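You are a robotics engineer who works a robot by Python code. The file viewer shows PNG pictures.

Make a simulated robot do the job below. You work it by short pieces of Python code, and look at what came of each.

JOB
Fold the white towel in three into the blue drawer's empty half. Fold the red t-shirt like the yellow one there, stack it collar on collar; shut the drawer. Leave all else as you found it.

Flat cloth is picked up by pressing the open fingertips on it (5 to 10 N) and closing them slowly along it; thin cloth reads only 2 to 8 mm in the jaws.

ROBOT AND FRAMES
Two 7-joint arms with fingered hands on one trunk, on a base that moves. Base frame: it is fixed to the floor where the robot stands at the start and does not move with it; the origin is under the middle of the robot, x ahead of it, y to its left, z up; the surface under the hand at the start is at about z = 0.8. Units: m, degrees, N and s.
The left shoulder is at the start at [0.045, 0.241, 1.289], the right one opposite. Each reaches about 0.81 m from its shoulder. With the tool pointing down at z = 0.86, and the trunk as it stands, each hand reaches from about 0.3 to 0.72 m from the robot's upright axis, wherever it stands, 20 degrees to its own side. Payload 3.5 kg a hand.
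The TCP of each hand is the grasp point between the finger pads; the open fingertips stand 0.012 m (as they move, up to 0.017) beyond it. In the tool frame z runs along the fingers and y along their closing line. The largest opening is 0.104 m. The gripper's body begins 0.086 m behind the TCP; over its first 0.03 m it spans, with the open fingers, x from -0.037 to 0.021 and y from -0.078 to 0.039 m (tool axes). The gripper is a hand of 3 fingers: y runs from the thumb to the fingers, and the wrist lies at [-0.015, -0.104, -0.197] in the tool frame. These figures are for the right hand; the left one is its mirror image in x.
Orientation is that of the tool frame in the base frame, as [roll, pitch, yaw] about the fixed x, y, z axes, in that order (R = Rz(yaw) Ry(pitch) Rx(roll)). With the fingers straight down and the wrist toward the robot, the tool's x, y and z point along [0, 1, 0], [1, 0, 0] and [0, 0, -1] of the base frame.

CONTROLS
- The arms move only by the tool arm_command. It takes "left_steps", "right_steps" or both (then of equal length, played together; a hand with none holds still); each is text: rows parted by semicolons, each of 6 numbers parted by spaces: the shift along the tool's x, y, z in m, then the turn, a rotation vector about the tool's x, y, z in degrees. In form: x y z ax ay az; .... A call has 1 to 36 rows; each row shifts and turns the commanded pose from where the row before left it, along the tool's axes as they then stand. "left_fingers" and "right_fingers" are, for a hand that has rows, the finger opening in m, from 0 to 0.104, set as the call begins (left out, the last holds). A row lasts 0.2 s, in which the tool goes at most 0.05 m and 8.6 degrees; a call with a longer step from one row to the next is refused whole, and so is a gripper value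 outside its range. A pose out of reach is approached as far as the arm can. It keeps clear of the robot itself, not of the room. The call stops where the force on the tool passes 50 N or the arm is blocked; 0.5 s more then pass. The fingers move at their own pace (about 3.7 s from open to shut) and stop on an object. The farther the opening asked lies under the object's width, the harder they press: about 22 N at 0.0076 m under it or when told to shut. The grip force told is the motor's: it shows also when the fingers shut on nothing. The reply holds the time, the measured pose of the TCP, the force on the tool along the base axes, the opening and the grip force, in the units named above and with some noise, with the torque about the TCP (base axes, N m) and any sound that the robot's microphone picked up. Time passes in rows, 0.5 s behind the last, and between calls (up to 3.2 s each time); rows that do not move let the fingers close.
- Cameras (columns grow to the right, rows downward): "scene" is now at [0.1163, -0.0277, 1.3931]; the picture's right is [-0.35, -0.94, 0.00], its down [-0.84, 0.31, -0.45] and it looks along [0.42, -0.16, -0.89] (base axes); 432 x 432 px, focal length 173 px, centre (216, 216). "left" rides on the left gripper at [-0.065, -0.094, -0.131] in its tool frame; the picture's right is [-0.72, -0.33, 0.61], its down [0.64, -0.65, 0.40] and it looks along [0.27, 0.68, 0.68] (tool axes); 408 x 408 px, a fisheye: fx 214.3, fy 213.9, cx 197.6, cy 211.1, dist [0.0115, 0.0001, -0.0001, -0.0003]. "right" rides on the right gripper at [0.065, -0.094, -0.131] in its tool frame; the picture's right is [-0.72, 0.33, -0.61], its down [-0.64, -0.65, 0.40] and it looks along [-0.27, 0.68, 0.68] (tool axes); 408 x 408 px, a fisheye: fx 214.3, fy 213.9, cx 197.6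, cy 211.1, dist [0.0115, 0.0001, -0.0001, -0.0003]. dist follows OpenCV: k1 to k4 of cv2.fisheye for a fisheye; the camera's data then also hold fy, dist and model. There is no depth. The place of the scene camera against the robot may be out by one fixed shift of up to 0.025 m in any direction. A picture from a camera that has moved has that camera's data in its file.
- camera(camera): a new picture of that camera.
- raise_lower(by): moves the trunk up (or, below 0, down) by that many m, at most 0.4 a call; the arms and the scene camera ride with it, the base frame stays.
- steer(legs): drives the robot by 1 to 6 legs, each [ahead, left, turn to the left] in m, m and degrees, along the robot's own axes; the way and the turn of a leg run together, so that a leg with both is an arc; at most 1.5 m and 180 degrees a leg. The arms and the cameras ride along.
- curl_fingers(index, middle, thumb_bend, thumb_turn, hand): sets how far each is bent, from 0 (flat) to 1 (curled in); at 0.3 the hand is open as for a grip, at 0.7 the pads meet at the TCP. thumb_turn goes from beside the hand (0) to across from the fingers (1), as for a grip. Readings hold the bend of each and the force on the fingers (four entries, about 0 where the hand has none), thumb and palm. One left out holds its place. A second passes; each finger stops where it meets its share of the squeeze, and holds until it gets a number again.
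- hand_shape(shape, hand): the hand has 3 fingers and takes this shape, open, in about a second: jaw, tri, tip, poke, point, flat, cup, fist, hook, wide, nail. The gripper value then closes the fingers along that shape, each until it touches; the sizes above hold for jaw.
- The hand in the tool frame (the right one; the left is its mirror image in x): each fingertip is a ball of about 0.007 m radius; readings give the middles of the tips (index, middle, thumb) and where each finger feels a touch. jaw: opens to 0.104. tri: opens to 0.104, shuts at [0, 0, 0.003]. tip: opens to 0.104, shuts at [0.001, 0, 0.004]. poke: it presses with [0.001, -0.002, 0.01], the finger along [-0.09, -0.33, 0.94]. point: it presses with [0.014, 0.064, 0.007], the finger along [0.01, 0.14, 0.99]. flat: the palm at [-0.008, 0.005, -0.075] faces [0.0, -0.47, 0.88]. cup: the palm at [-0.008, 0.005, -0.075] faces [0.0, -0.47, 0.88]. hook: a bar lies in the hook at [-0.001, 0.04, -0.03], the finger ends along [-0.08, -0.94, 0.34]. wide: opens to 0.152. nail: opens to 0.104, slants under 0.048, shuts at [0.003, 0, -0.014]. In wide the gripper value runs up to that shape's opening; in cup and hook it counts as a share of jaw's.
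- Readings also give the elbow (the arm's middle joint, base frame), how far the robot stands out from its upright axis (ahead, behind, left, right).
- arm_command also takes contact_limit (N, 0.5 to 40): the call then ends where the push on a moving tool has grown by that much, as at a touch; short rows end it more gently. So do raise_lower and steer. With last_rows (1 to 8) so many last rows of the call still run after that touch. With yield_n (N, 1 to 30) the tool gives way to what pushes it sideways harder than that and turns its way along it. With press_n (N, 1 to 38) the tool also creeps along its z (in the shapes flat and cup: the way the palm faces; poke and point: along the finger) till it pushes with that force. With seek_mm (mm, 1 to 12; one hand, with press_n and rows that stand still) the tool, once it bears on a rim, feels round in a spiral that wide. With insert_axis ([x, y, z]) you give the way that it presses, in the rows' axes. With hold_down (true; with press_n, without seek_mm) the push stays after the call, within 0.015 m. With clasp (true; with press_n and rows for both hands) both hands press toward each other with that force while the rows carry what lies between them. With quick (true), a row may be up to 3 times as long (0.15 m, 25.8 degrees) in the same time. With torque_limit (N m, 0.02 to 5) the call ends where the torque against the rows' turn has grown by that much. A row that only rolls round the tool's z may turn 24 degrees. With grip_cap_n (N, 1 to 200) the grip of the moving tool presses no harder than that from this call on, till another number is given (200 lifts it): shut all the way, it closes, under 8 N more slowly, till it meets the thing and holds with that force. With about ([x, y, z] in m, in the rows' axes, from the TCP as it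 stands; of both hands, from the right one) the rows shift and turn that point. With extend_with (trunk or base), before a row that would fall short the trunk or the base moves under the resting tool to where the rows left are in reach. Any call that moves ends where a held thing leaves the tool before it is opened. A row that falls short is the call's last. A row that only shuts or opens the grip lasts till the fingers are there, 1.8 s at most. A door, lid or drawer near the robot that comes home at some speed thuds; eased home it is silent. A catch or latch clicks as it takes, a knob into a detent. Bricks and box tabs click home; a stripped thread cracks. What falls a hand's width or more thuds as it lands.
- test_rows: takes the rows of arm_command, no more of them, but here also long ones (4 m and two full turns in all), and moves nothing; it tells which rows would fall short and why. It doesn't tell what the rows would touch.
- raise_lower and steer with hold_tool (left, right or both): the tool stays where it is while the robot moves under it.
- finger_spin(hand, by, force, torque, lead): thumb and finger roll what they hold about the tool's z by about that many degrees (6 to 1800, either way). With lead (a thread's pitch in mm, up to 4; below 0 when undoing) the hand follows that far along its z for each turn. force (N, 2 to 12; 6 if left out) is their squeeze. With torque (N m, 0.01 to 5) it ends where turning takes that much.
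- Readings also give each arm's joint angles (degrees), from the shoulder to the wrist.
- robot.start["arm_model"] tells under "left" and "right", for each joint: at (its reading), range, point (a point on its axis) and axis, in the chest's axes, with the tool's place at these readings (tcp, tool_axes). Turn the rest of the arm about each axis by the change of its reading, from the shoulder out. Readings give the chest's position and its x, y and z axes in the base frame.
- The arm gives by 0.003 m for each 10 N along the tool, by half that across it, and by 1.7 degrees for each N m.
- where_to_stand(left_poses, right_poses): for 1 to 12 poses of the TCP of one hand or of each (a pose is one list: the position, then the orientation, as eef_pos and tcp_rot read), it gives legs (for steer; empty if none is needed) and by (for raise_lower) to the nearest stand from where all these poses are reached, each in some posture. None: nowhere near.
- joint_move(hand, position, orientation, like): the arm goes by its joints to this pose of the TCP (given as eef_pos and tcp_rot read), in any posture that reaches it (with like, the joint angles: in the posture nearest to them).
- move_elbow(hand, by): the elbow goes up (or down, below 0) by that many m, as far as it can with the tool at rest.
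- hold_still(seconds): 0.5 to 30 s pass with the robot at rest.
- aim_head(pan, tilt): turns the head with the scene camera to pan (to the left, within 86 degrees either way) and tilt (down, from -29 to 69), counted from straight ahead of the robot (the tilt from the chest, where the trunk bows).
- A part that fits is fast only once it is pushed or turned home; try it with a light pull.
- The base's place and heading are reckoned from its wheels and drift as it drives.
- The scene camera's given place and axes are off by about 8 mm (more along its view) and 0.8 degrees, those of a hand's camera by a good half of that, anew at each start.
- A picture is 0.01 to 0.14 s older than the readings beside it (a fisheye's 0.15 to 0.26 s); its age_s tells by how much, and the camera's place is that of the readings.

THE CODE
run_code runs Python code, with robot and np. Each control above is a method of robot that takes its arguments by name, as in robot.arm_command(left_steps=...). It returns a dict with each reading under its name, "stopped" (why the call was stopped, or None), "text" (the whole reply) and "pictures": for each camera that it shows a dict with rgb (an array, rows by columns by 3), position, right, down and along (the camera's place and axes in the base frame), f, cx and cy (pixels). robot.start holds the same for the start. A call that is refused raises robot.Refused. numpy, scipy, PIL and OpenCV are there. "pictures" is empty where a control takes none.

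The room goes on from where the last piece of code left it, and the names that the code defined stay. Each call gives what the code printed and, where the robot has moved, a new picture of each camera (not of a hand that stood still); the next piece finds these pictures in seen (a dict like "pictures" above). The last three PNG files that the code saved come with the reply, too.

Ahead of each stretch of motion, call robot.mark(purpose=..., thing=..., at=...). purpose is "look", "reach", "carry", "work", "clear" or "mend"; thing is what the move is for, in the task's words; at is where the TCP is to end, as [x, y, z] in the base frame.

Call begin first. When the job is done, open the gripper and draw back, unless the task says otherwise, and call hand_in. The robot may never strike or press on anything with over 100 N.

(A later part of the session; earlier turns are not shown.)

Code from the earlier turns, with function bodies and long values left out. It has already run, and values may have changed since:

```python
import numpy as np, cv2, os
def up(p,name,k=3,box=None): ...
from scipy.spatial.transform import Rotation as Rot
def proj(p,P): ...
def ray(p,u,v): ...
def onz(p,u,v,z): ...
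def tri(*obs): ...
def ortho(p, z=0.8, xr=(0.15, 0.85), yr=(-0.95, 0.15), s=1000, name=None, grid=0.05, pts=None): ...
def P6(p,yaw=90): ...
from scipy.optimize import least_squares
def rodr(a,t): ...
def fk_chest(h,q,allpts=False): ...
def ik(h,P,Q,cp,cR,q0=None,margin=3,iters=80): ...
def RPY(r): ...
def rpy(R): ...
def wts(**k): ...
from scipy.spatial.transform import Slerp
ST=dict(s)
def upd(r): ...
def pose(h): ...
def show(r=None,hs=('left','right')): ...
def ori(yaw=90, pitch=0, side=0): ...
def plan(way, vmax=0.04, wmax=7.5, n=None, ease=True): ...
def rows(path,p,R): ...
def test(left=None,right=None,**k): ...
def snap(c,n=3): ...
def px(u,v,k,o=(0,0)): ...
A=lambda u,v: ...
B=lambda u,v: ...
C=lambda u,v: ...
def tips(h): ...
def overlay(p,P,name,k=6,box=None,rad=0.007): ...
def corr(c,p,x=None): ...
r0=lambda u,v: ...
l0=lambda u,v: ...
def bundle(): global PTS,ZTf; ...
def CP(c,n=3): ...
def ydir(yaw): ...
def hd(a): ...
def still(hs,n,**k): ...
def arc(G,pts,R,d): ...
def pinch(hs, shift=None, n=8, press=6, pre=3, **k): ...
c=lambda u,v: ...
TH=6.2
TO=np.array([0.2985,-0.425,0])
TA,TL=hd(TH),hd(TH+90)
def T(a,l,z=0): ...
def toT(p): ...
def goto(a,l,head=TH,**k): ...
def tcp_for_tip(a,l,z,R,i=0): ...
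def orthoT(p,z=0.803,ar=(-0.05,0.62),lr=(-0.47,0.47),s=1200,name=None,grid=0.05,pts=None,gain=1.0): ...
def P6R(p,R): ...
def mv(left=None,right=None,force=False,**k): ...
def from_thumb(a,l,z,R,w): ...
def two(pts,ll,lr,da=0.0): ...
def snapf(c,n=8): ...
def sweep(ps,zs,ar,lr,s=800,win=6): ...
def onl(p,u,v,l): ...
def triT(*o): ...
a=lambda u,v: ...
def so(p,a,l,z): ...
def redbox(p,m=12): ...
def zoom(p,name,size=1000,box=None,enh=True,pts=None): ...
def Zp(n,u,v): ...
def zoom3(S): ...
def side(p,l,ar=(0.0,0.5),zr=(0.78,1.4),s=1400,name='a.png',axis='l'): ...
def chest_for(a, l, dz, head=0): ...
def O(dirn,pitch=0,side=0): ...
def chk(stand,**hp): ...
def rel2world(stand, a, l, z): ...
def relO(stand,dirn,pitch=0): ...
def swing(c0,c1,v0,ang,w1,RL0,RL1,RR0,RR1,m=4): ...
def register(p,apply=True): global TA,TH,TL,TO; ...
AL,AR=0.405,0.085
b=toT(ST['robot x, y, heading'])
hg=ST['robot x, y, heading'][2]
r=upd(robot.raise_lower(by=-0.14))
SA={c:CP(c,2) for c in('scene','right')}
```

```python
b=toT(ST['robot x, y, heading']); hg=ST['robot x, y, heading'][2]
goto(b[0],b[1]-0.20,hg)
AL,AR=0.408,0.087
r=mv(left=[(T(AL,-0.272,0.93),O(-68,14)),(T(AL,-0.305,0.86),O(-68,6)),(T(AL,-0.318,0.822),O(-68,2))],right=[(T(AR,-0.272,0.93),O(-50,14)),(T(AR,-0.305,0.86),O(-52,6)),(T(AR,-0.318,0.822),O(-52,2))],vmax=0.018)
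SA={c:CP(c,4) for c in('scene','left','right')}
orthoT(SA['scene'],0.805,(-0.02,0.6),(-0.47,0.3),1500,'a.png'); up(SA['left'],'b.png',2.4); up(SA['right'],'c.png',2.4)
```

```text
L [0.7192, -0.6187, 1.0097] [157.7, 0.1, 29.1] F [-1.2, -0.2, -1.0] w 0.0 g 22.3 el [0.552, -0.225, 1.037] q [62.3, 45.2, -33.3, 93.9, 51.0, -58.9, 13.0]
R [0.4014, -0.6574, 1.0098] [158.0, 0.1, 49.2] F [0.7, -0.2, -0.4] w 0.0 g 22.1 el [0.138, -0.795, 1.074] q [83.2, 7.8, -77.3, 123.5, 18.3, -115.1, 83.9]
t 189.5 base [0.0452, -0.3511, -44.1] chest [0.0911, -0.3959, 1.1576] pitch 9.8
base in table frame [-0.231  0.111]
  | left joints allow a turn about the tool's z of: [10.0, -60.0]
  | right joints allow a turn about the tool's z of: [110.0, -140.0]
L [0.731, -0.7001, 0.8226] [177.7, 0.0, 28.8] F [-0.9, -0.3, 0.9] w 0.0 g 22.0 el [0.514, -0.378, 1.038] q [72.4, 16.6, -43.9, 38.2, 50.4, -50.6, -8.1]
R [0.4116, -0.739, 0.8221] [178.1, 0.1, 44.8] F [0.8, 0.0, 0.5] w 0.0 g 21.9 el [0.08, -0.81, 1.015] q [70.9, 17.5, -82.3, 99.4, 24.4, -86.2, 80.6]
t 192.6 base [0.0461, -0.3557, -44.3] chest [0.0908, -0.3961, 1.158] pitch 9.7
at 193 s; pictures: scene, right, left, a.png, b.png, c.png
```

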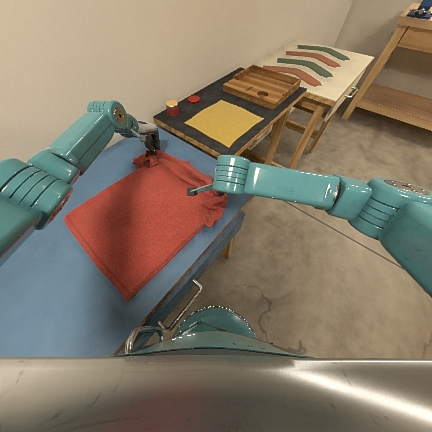

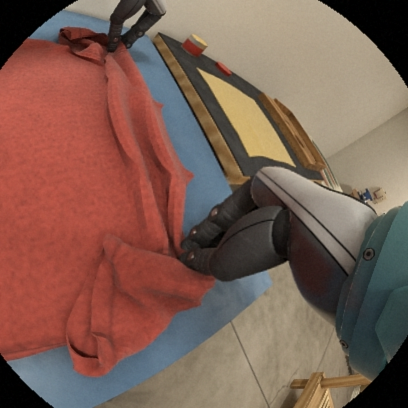

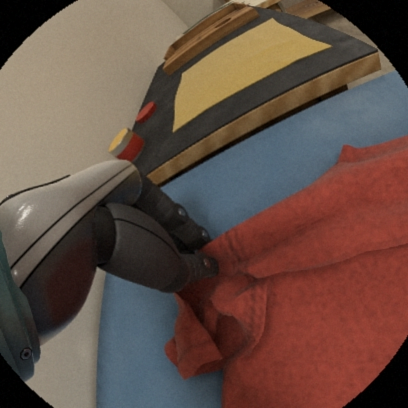

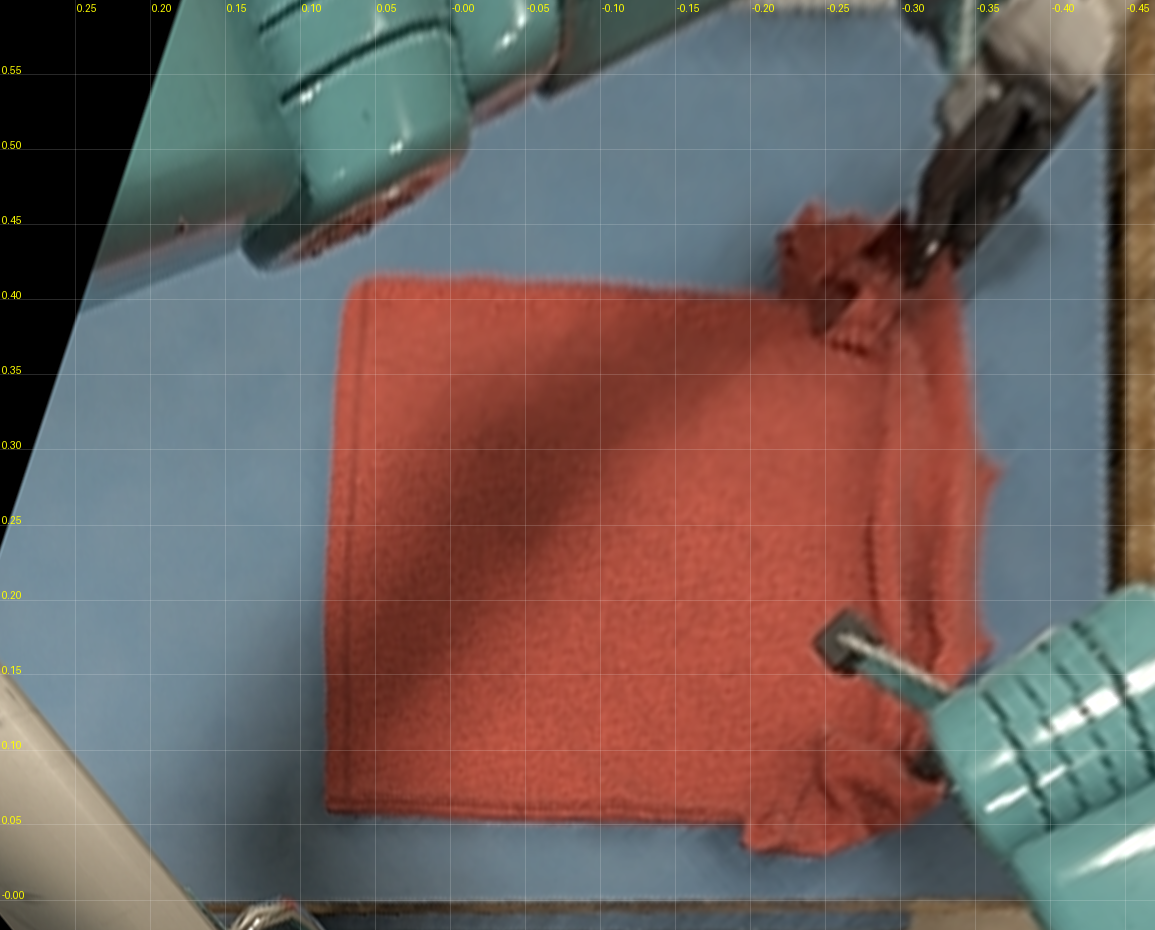

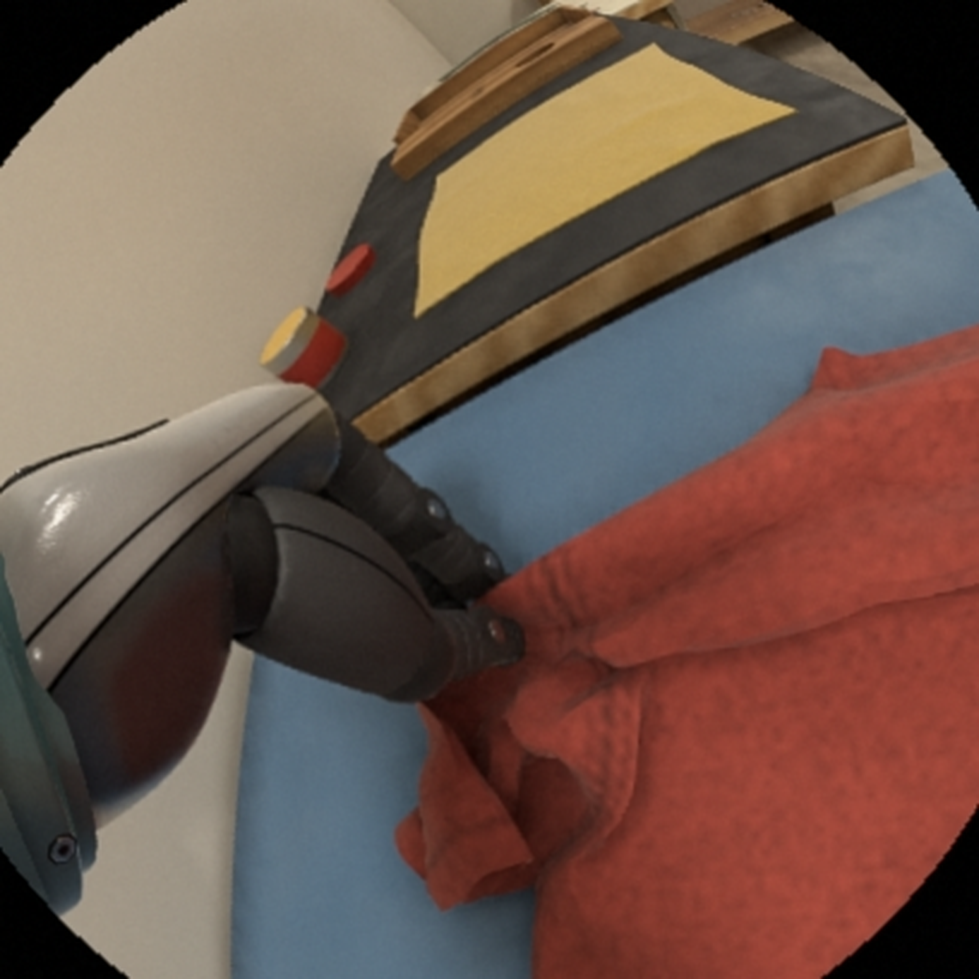

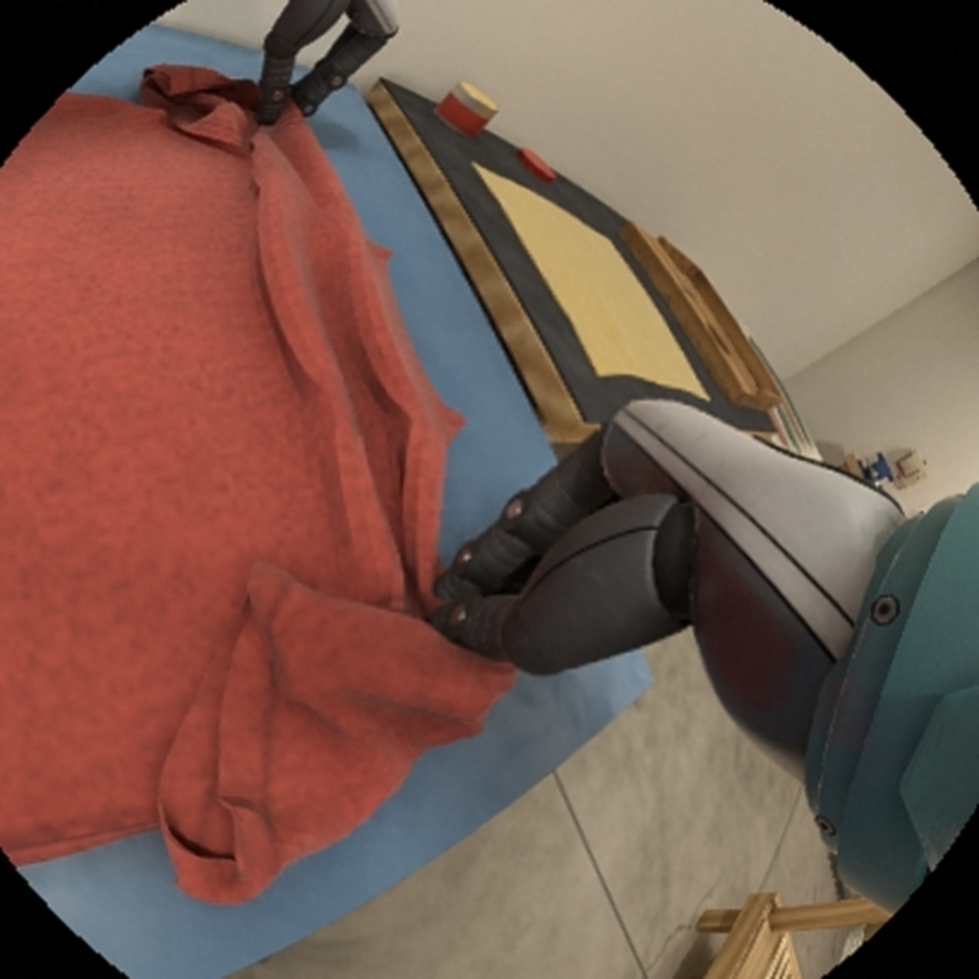

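```python
b=toT(ST['robot x, y, heading']); hg=ST['robot x, y, heading'][2]
goto(b[0],b[1]-0.045,hg)
SA={c:CP(c,4) for c in('scene','left','right')}
register(SA['scene'])
orthoT(SA['scene'],0.805,(-0.02,0.6),(-0.47,0.3),1500,'a.png'); up(SA['left'],'b.png',2.4); up(SA['right'],'c.png',2.4)
print(toT(pose('left')[0]),toT(pose('right')[0]))
```

```text
L [0.7364, -0.7443, 0.8218] [177.9, 0.0, 28.8] F [-0.5, -0.1, 0.1] w 0.0 g 21.9 el [0.519, -0.423, 1.038] q [72.5, 16.4, -44.0, 37.9, 50.4, -50.7, -8.2]
R [0.4176, -0.7828, 0.8217] [178.1, 0.1, 44.8] F [0.4, -0.3, 0.7] w 0.0 g 21.8 el [0.086, -0.853, 1.015] q [70.9, 17.5, -82.3, 99.4, 24.4, -86.2, 80.6]
t 193.8 base [0.059, -0.3941, -44.4] chest [0.0967, -0.4401, 1.1579] pitch 9.8
base in table frame [-0.222  0.066]
table shift [0.0037 0.0068] turn -0.07 n [10, 14] mad 0.0006
[ 0.405 -0.369] [ 0.084 -0.369]
at 194 s; pictures: scene, right, left, a.png, b.png, c.png
```

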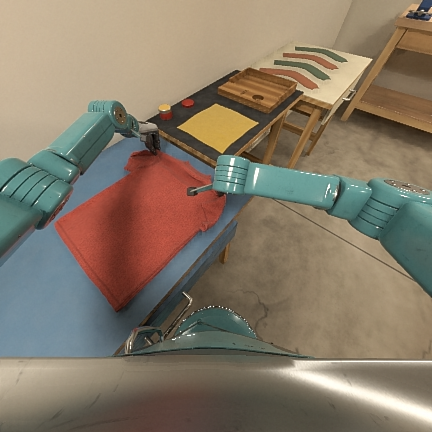

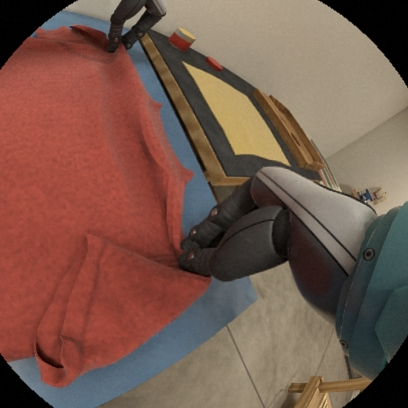

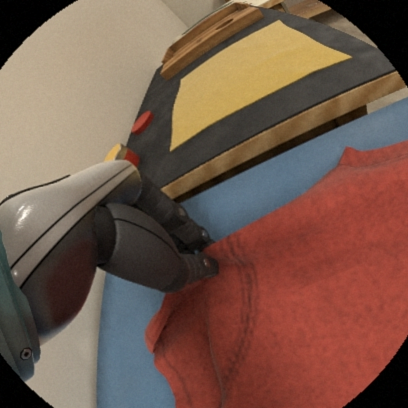

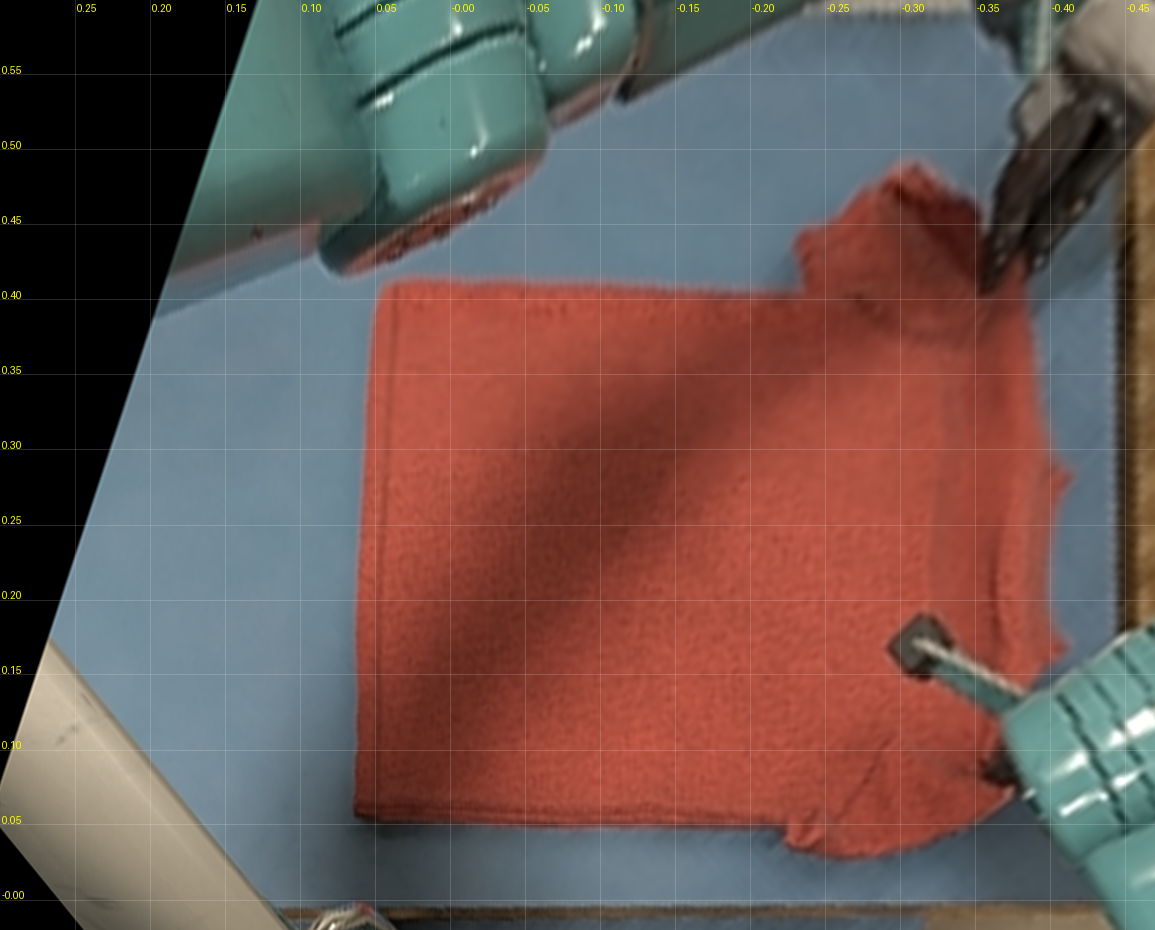

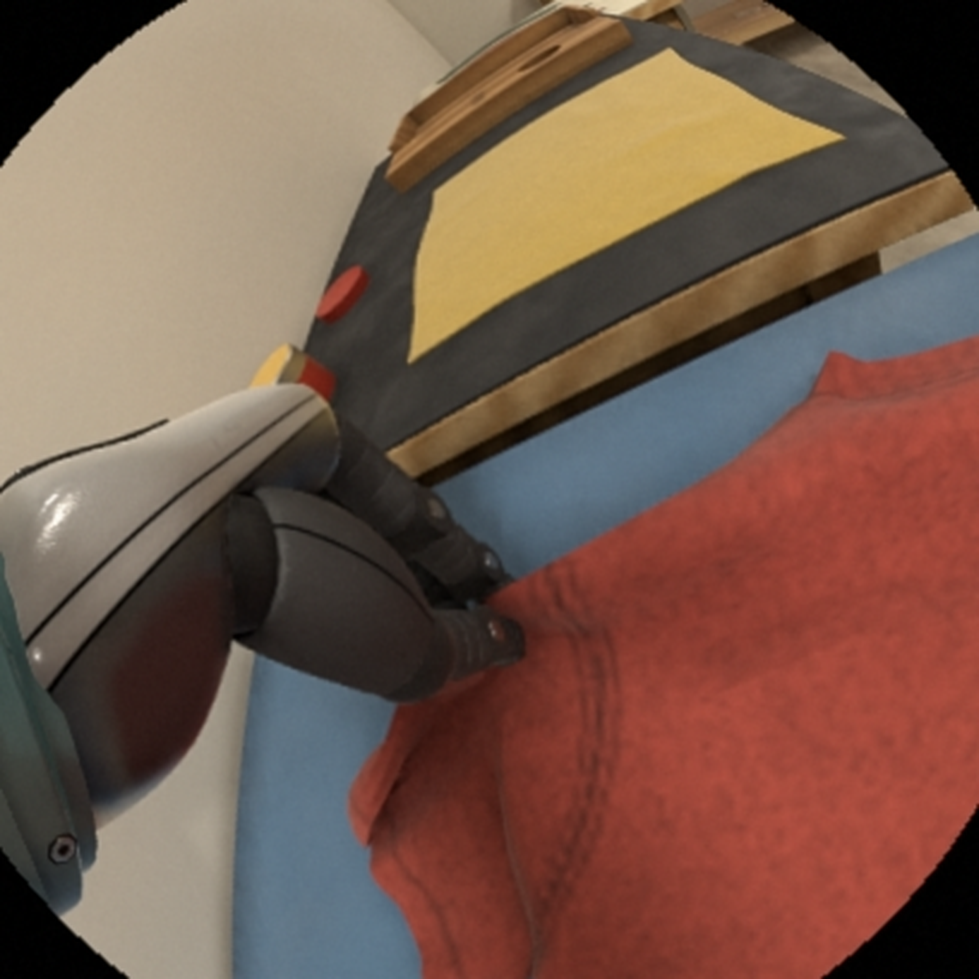

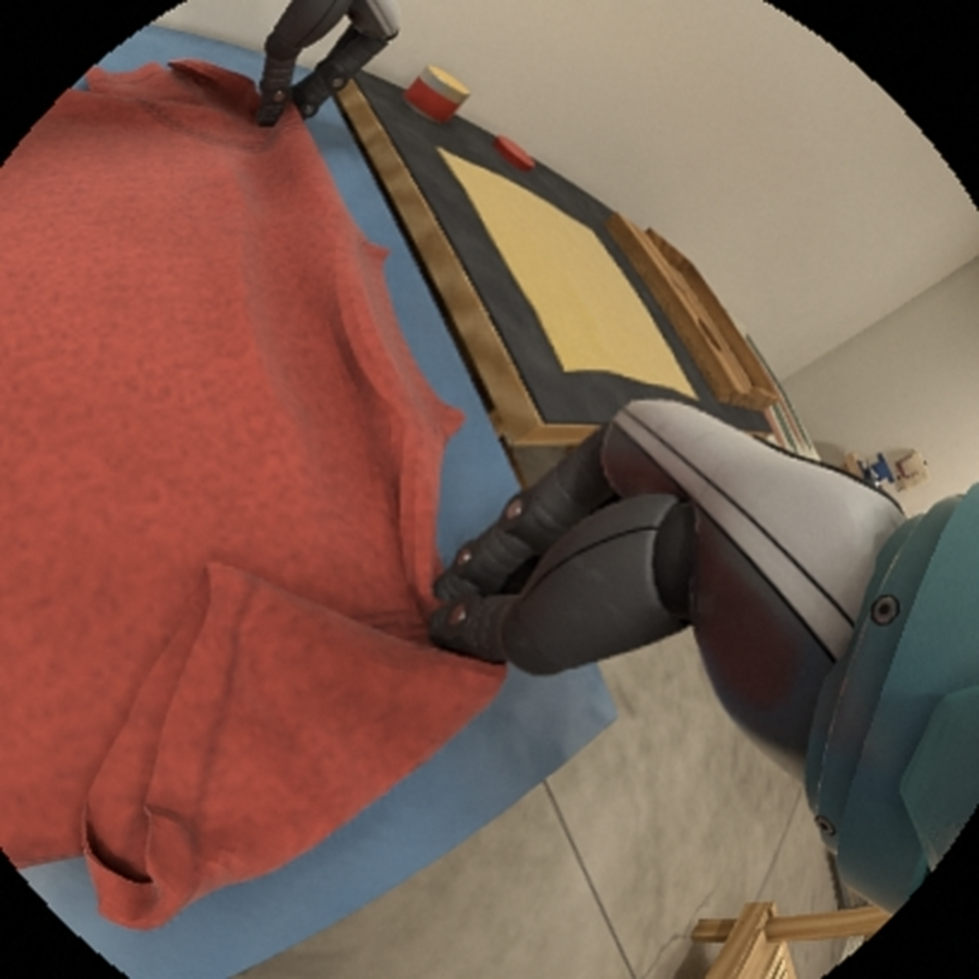

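```python
robot.mark(purpose='clear',thing='red t-shirt',at=[float(v) for v in T(0.3,-0.37,0.97)])
pl_,Rl0=pose('left'); pr_,Rr0=pose('right')
r=mv(left=[(pl_+0.008*Rl0[:,1]+[0,0,0.002],Rl0)],right=[(pr_+0.008*Rr0[:,1]+[0,0,0.002],Rr0)],lf=0.036,rf=0.036,n=6,ease=False,quiet=True)
stB=(-0.225,-0.17,0)
eL,eR=rel2world(stB,0.33,0.06,0.97),rel2world(stB,0.33,-0.385,0.97)
r=mv(left=[(pl_+0.008*Rl0[:,1]+[0,0,0.06],Rl0),(eL,relO(stB,-15,0))],right=[(pr_+0.008*Rr0[:,1]+[0,0,0.06],Rr0),(eR,relO(stB,15,0))],vmax=0.035)
goto(stB[0],stB[1],TH)
SB={c:CP(c,6) for c in('scene','left','right')}
register(SB['scene'])
orthoT(SB['scene'],0.805,(-0.02,0.6),(-0.47,0.2),1700,'a.png'); orthoT(SB['right'],0.805,(0.2,0.56),(-0.47,-0.1),2800,'b.png',0.02);orthoT(SB['left'],0.805,(0.2,0.56),(-0.4,0.12),2200,'c.png',0.02);
```

```text
| left joints allow a turn about the tool's z of: [130.0, -170.0]
  | right joints allow a turn about the tool's z of: [160.0, -130.0]
L [0.6166, -0.6173, 0.9705] [179.8, 0.0, 30.6] F [-0.1, 0.1, 0.2] w 0.0376 g 0.0 el [0.558, -0.272, 1.037] q [62.8, 44.9, -37.4, 109.7, 52.6, -87.4, 27.9]
R [0.3046, -0.937, 0.9699] [-180.0, -0.1, 60.8] F [0.5, 0.6, 0.6] w 0.0346 g 0.1 el [-0.064, -0.924, 1.098] q [80.8, 51.1, -63.1, 110.2, 59.2, -76.4, 40.0]
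t 198.1 base [0.0591, -0.3943, -44.4] chest [0.0968, -0.4398, 1.1574] pitch 9.8
L [0.609, -0.3257, 0.9706] [179.8, 0.1, 81.5] F [-0.5, 0.0, 0.3] w 0.0376 g 0.0 el [0.304, -0.154, 1.036] q [62.9, 44.7, -37.5, 109.5, 52.6, -87.5, 27.8]
R [0.6603, -0.7685, 0.9701] [-179.9, 0.0, 111.8] F [-0.1, -0.4, 0.3] w 0.0346 g 0.0 el [0.419, -1.047, 1.098] q [80.9, 51.1, -63.2, 110.2, 59.2, -76.5, 40.1]
t 200.8 base [0.0805, -0.6244, 6.8] chest [0.1431, -0.6173, 1.1575] pitch 9.7
base in table frame [-0.232 -0.172]
table shift [ 0.0025 -0.0028] turn 0.35 n [46, 49] mad 0.0010
at 201 s; pictures: scene, right, left, a.png, b.png, c.png
```

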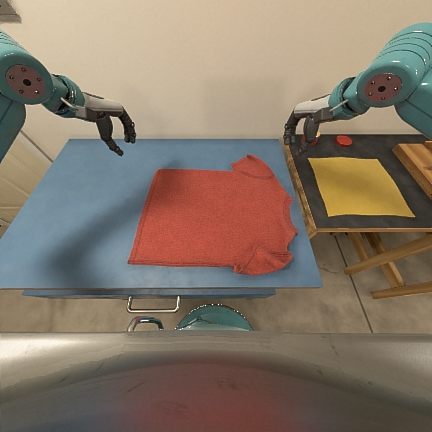

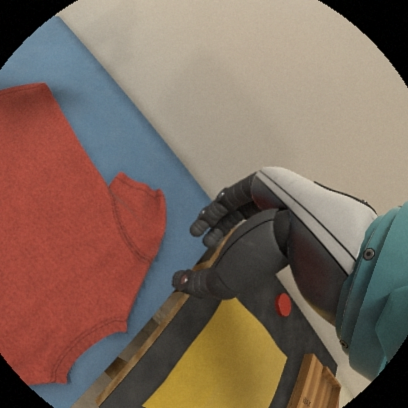

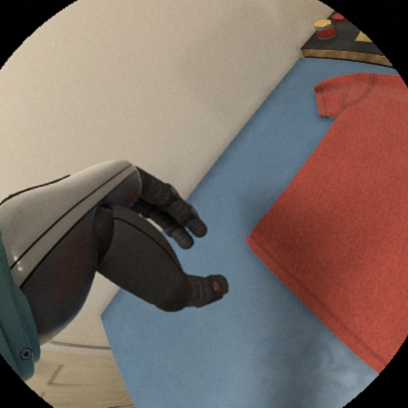

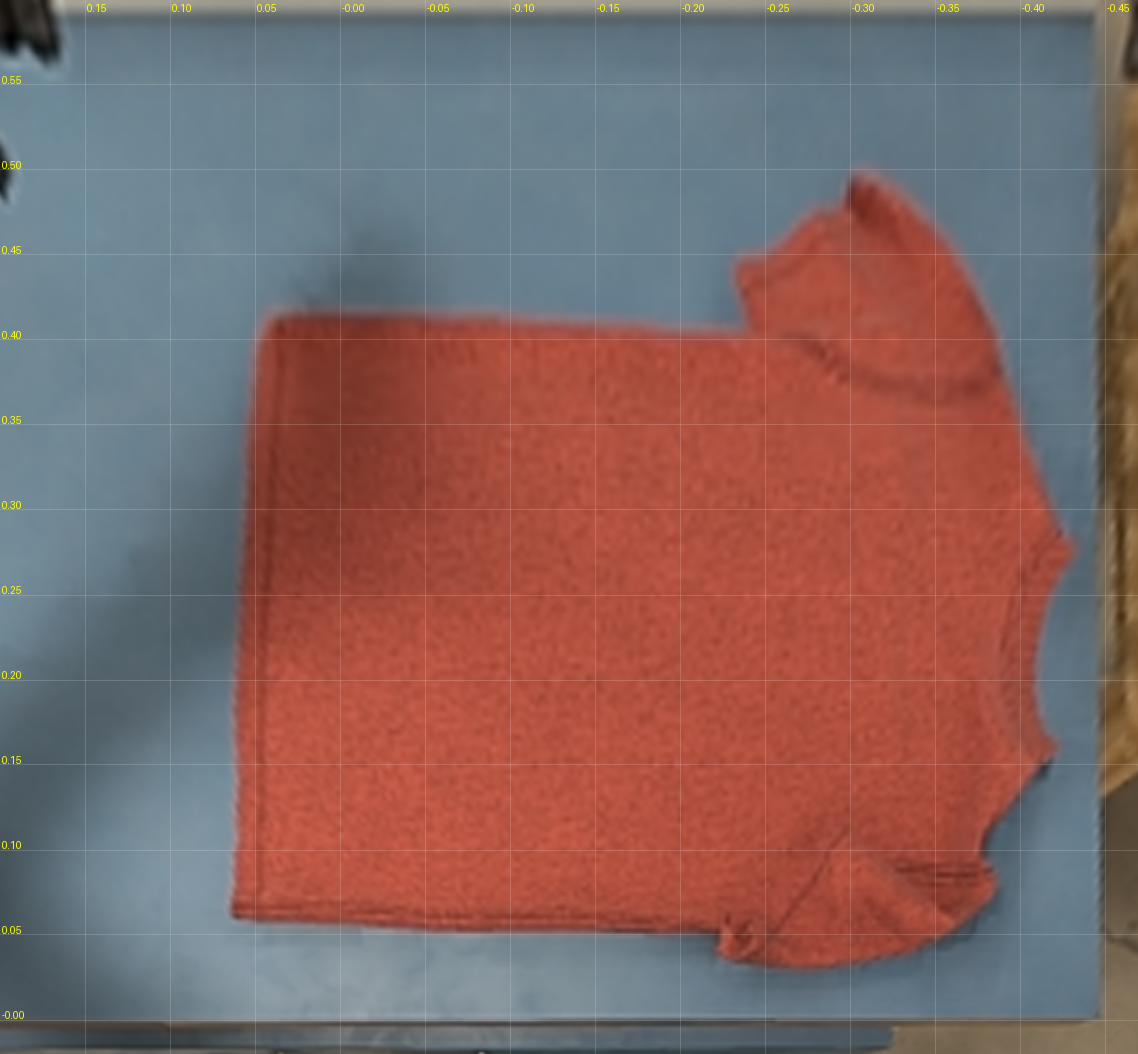

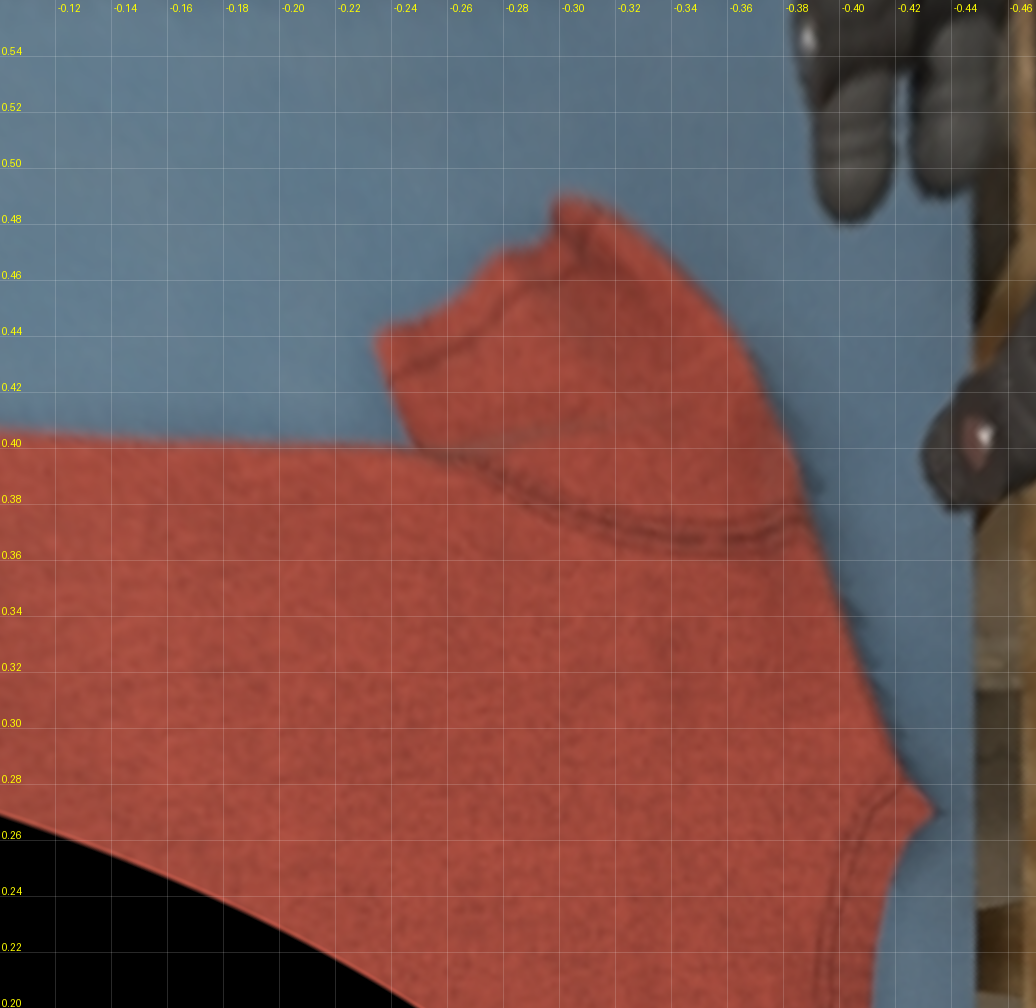

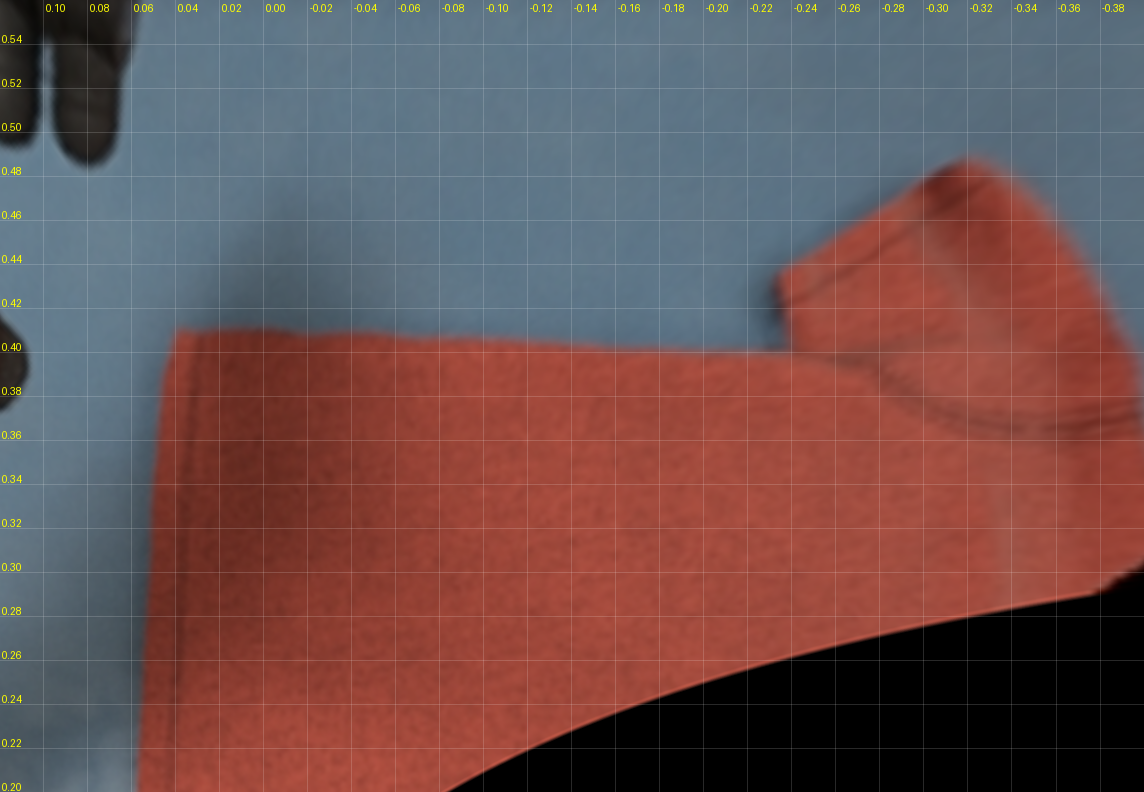

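```python
robot.mark(purpose='reach',thing='red t-shirt, far hem corner and sleeve',at=[float(v) for v in T(0.455,-0.305,0.815)])
Rl,Rr=O(-3),O(8)
r=mv(left=[(T(0.388,0.02,0.87),Rl),(T(0.391,0.018,0.83),Rl)],right=[(T(0.448,-0.31,0.875),Rr),(T(0.455,-0.305,0.835),Rr)],lf=0.03,rf=0.034,vmax=0.03)
SB={c:CP(c,4) for c in('left','right')}
orthoT(SB['left'],0.805,(0.32,0.46),(-0.08,0.1),4500,'a.png',0.02,pts=tips('left')); orthoT(SB['right'],0.808,(0.36,0.52),(-0.4,-0.2),4500,'b.png',0.02,pts=tips('right'));
```

```text
| left joints allow a turn about the tool's z of: [90.0, -100.0]
  | right joints allow a turn about the tool's z of: [60.0, -50.0]
L [0.6787, -0.3619, 0.8298] [-179.8, 0.1, 93.9] F [-0.4, -0.1, 0.5] w 0.0293 g 0.1 el [0.331, -0.223, 0.982] q [56.7, 29.3, -47.5, 87.8, 29.7, -73.3, 37.7]
R [0.783, -0.6746, 0.8344] [179.9, -0.1, 105.2] F [-0.1, -0.1, 0.3] w 0.0333 g 0.1 el [0.472, -0.897, 1.049] q [76.8, 19.7, -71.1, 61.8, 45.0, -57.5, 36.7]
t 203.1 base [0.0806, -0.6246, 6.8] chest [0.1435, -0.6174, 1.1577] pitch 9.7
at 203 s; pictures: scene, right, left, a.png, b.png
```

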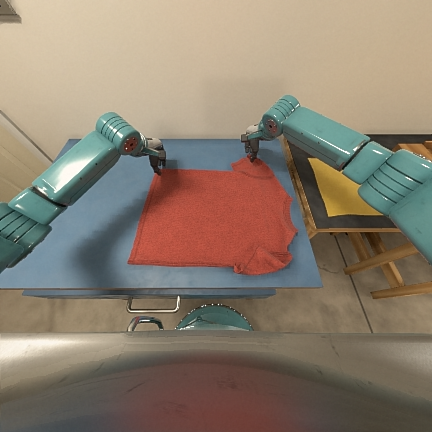

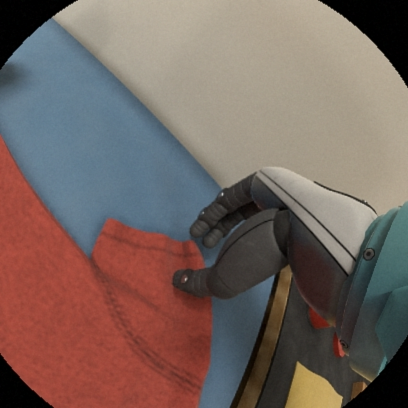

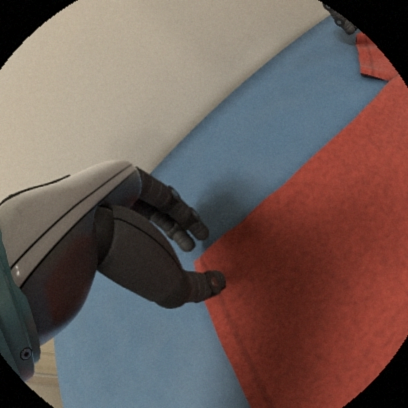

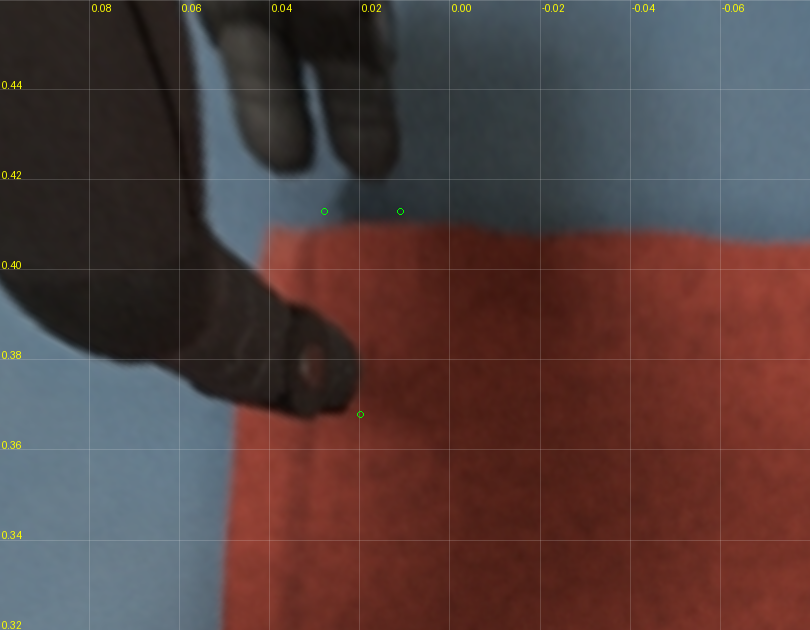

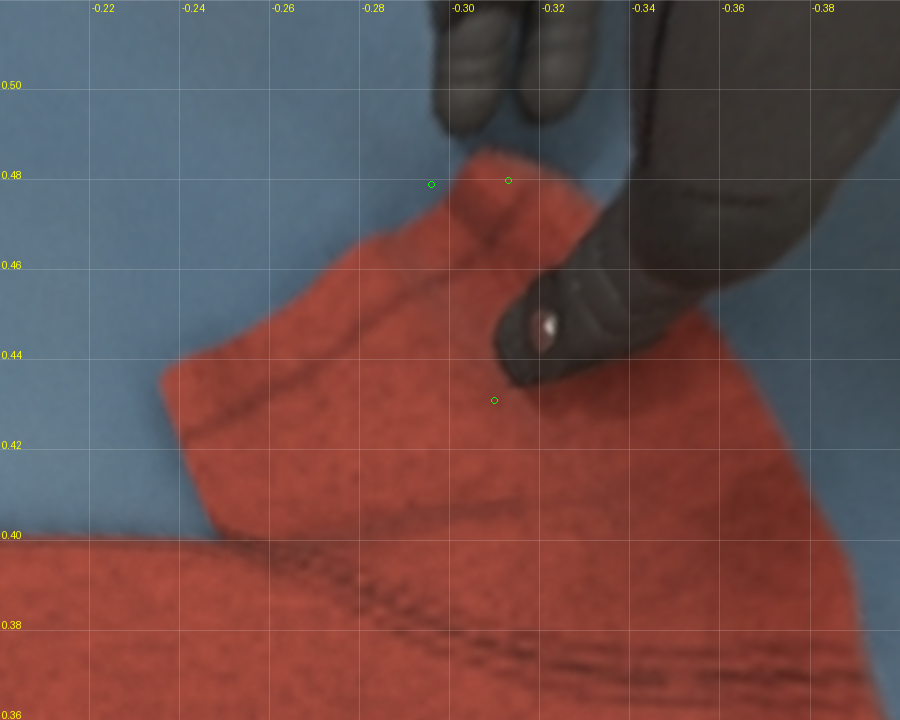

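```python
r=mv(left=[(T(0.391,0.018,0.817),Rl)],right=[(T(0.456,-0.314,0.817),Rr)],vmax=0.012,quiet=True)
robot.mark(purpose='work',thing='red t-shirt, fold the far side in',at=[float(v) for v in T(0.2,-0.305,0.825)])
pinch(('left','right'),{'left':-0.011*TA,'right':-0.012*TA},n=8,press=6,pre=3)
GL,_=pose('left'); GR,_=pose('right'); print(toT(GL),toT(GR))
def foldpts(G,E,h,ts,R,R1=None):
    o=[]
    for t in ts:
        p=G+(E-G)*(1-np.cos(np.pi*t))/2; p[2]=G[2]+(E[2]-G[2])*t+h*np.sin(np.pi*t)
        o.append((p,R if R1 is None else Slerp([0,1],Rot.from_matrix([R,R1]))(t).as_matrix()))
    return o
EL,ER=T(0.281,0.022,0.823),T(0.198,-0.305,0.823)
ts=[0.15,0.3,0.45,0.6]
r=mv(left=foldpts(GL,EL,0.032,ts,Rl),right=foldpts(GR,ER,0.085,ts,Rr),vmax=0.016)
SB={c:CP(c,4) for c in('scene','left','right')}
orthoT(SB['scene'],0.805,(-0.02,0.6),(-0.47,0.2),1500,'a.png'); up(SB['left'],'b.png',2.4); up(SB['right'],'c.png',2.4)
```

```text
| left joints allow a turn about the tool's z of: [90.0, -100.0]
  | right joints allow a turn about the tool's z of: [60.0, -50.0]
L [0.6688, -0.3637, 0.8135] [179.5, 0.1, 94.4] F [0.1, -0.3, 5.4] w 0.0 g 21.9 el [0.32, -0.221, 0.972] q [53.8, 29.8, -47.6, 89.5, 27.2, -71.9, 39.6]
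R [0.7733, -0.6832, 0.8143] [179.8, -0.2, 105.2] F [-1.2, 0.1, 5.7] w 0.0 g 21.8 el [0.466, -0.908, 1.036] q [74.0, 21.6, -71.1, 64.2, 43.1, -56.0, 38.1]
t 207.6 base [0.0806, -0.6246, 6.8] chest [0.1425, -0.6175, 1.1578] pitch 9.7
[0.381 0.017] [ 0.444 -0.313]
  | left joints allow a turn about the tool's z of: [160.0, -50.0]
  | right joints allow a turn about the tool's z of: [120.0, -210.0]
L [0.6034, -0.3683, 0.8466] [-179.5, -0.3, 94.5] F [-0.2, 0.0, -0.1] w 0.0 g 22.2 el [0.291, -0.191, 0.971] q [49.3, 36.9, -45.2, 109.7, 28.3, -83.6, 45.6]
R [0.6129, -0.6994, 0.8964] [-179.7, 0.1, 105.2] F [-0.2, -0.3, 0.3] w 0.0 g 21.5 el [0.433, -1.004, 1.047] q [71.7, 40.9, -68.4, 117.8, 40.0, -83.8, 61.1]
t 211.0 base [0.0806, -0.6246, 6.8] chest [0.1438, -0.6173, 1.1571] pitch 9.8
at 211 s; pictures: scene, right, left, a.png, b.png, c.png
```

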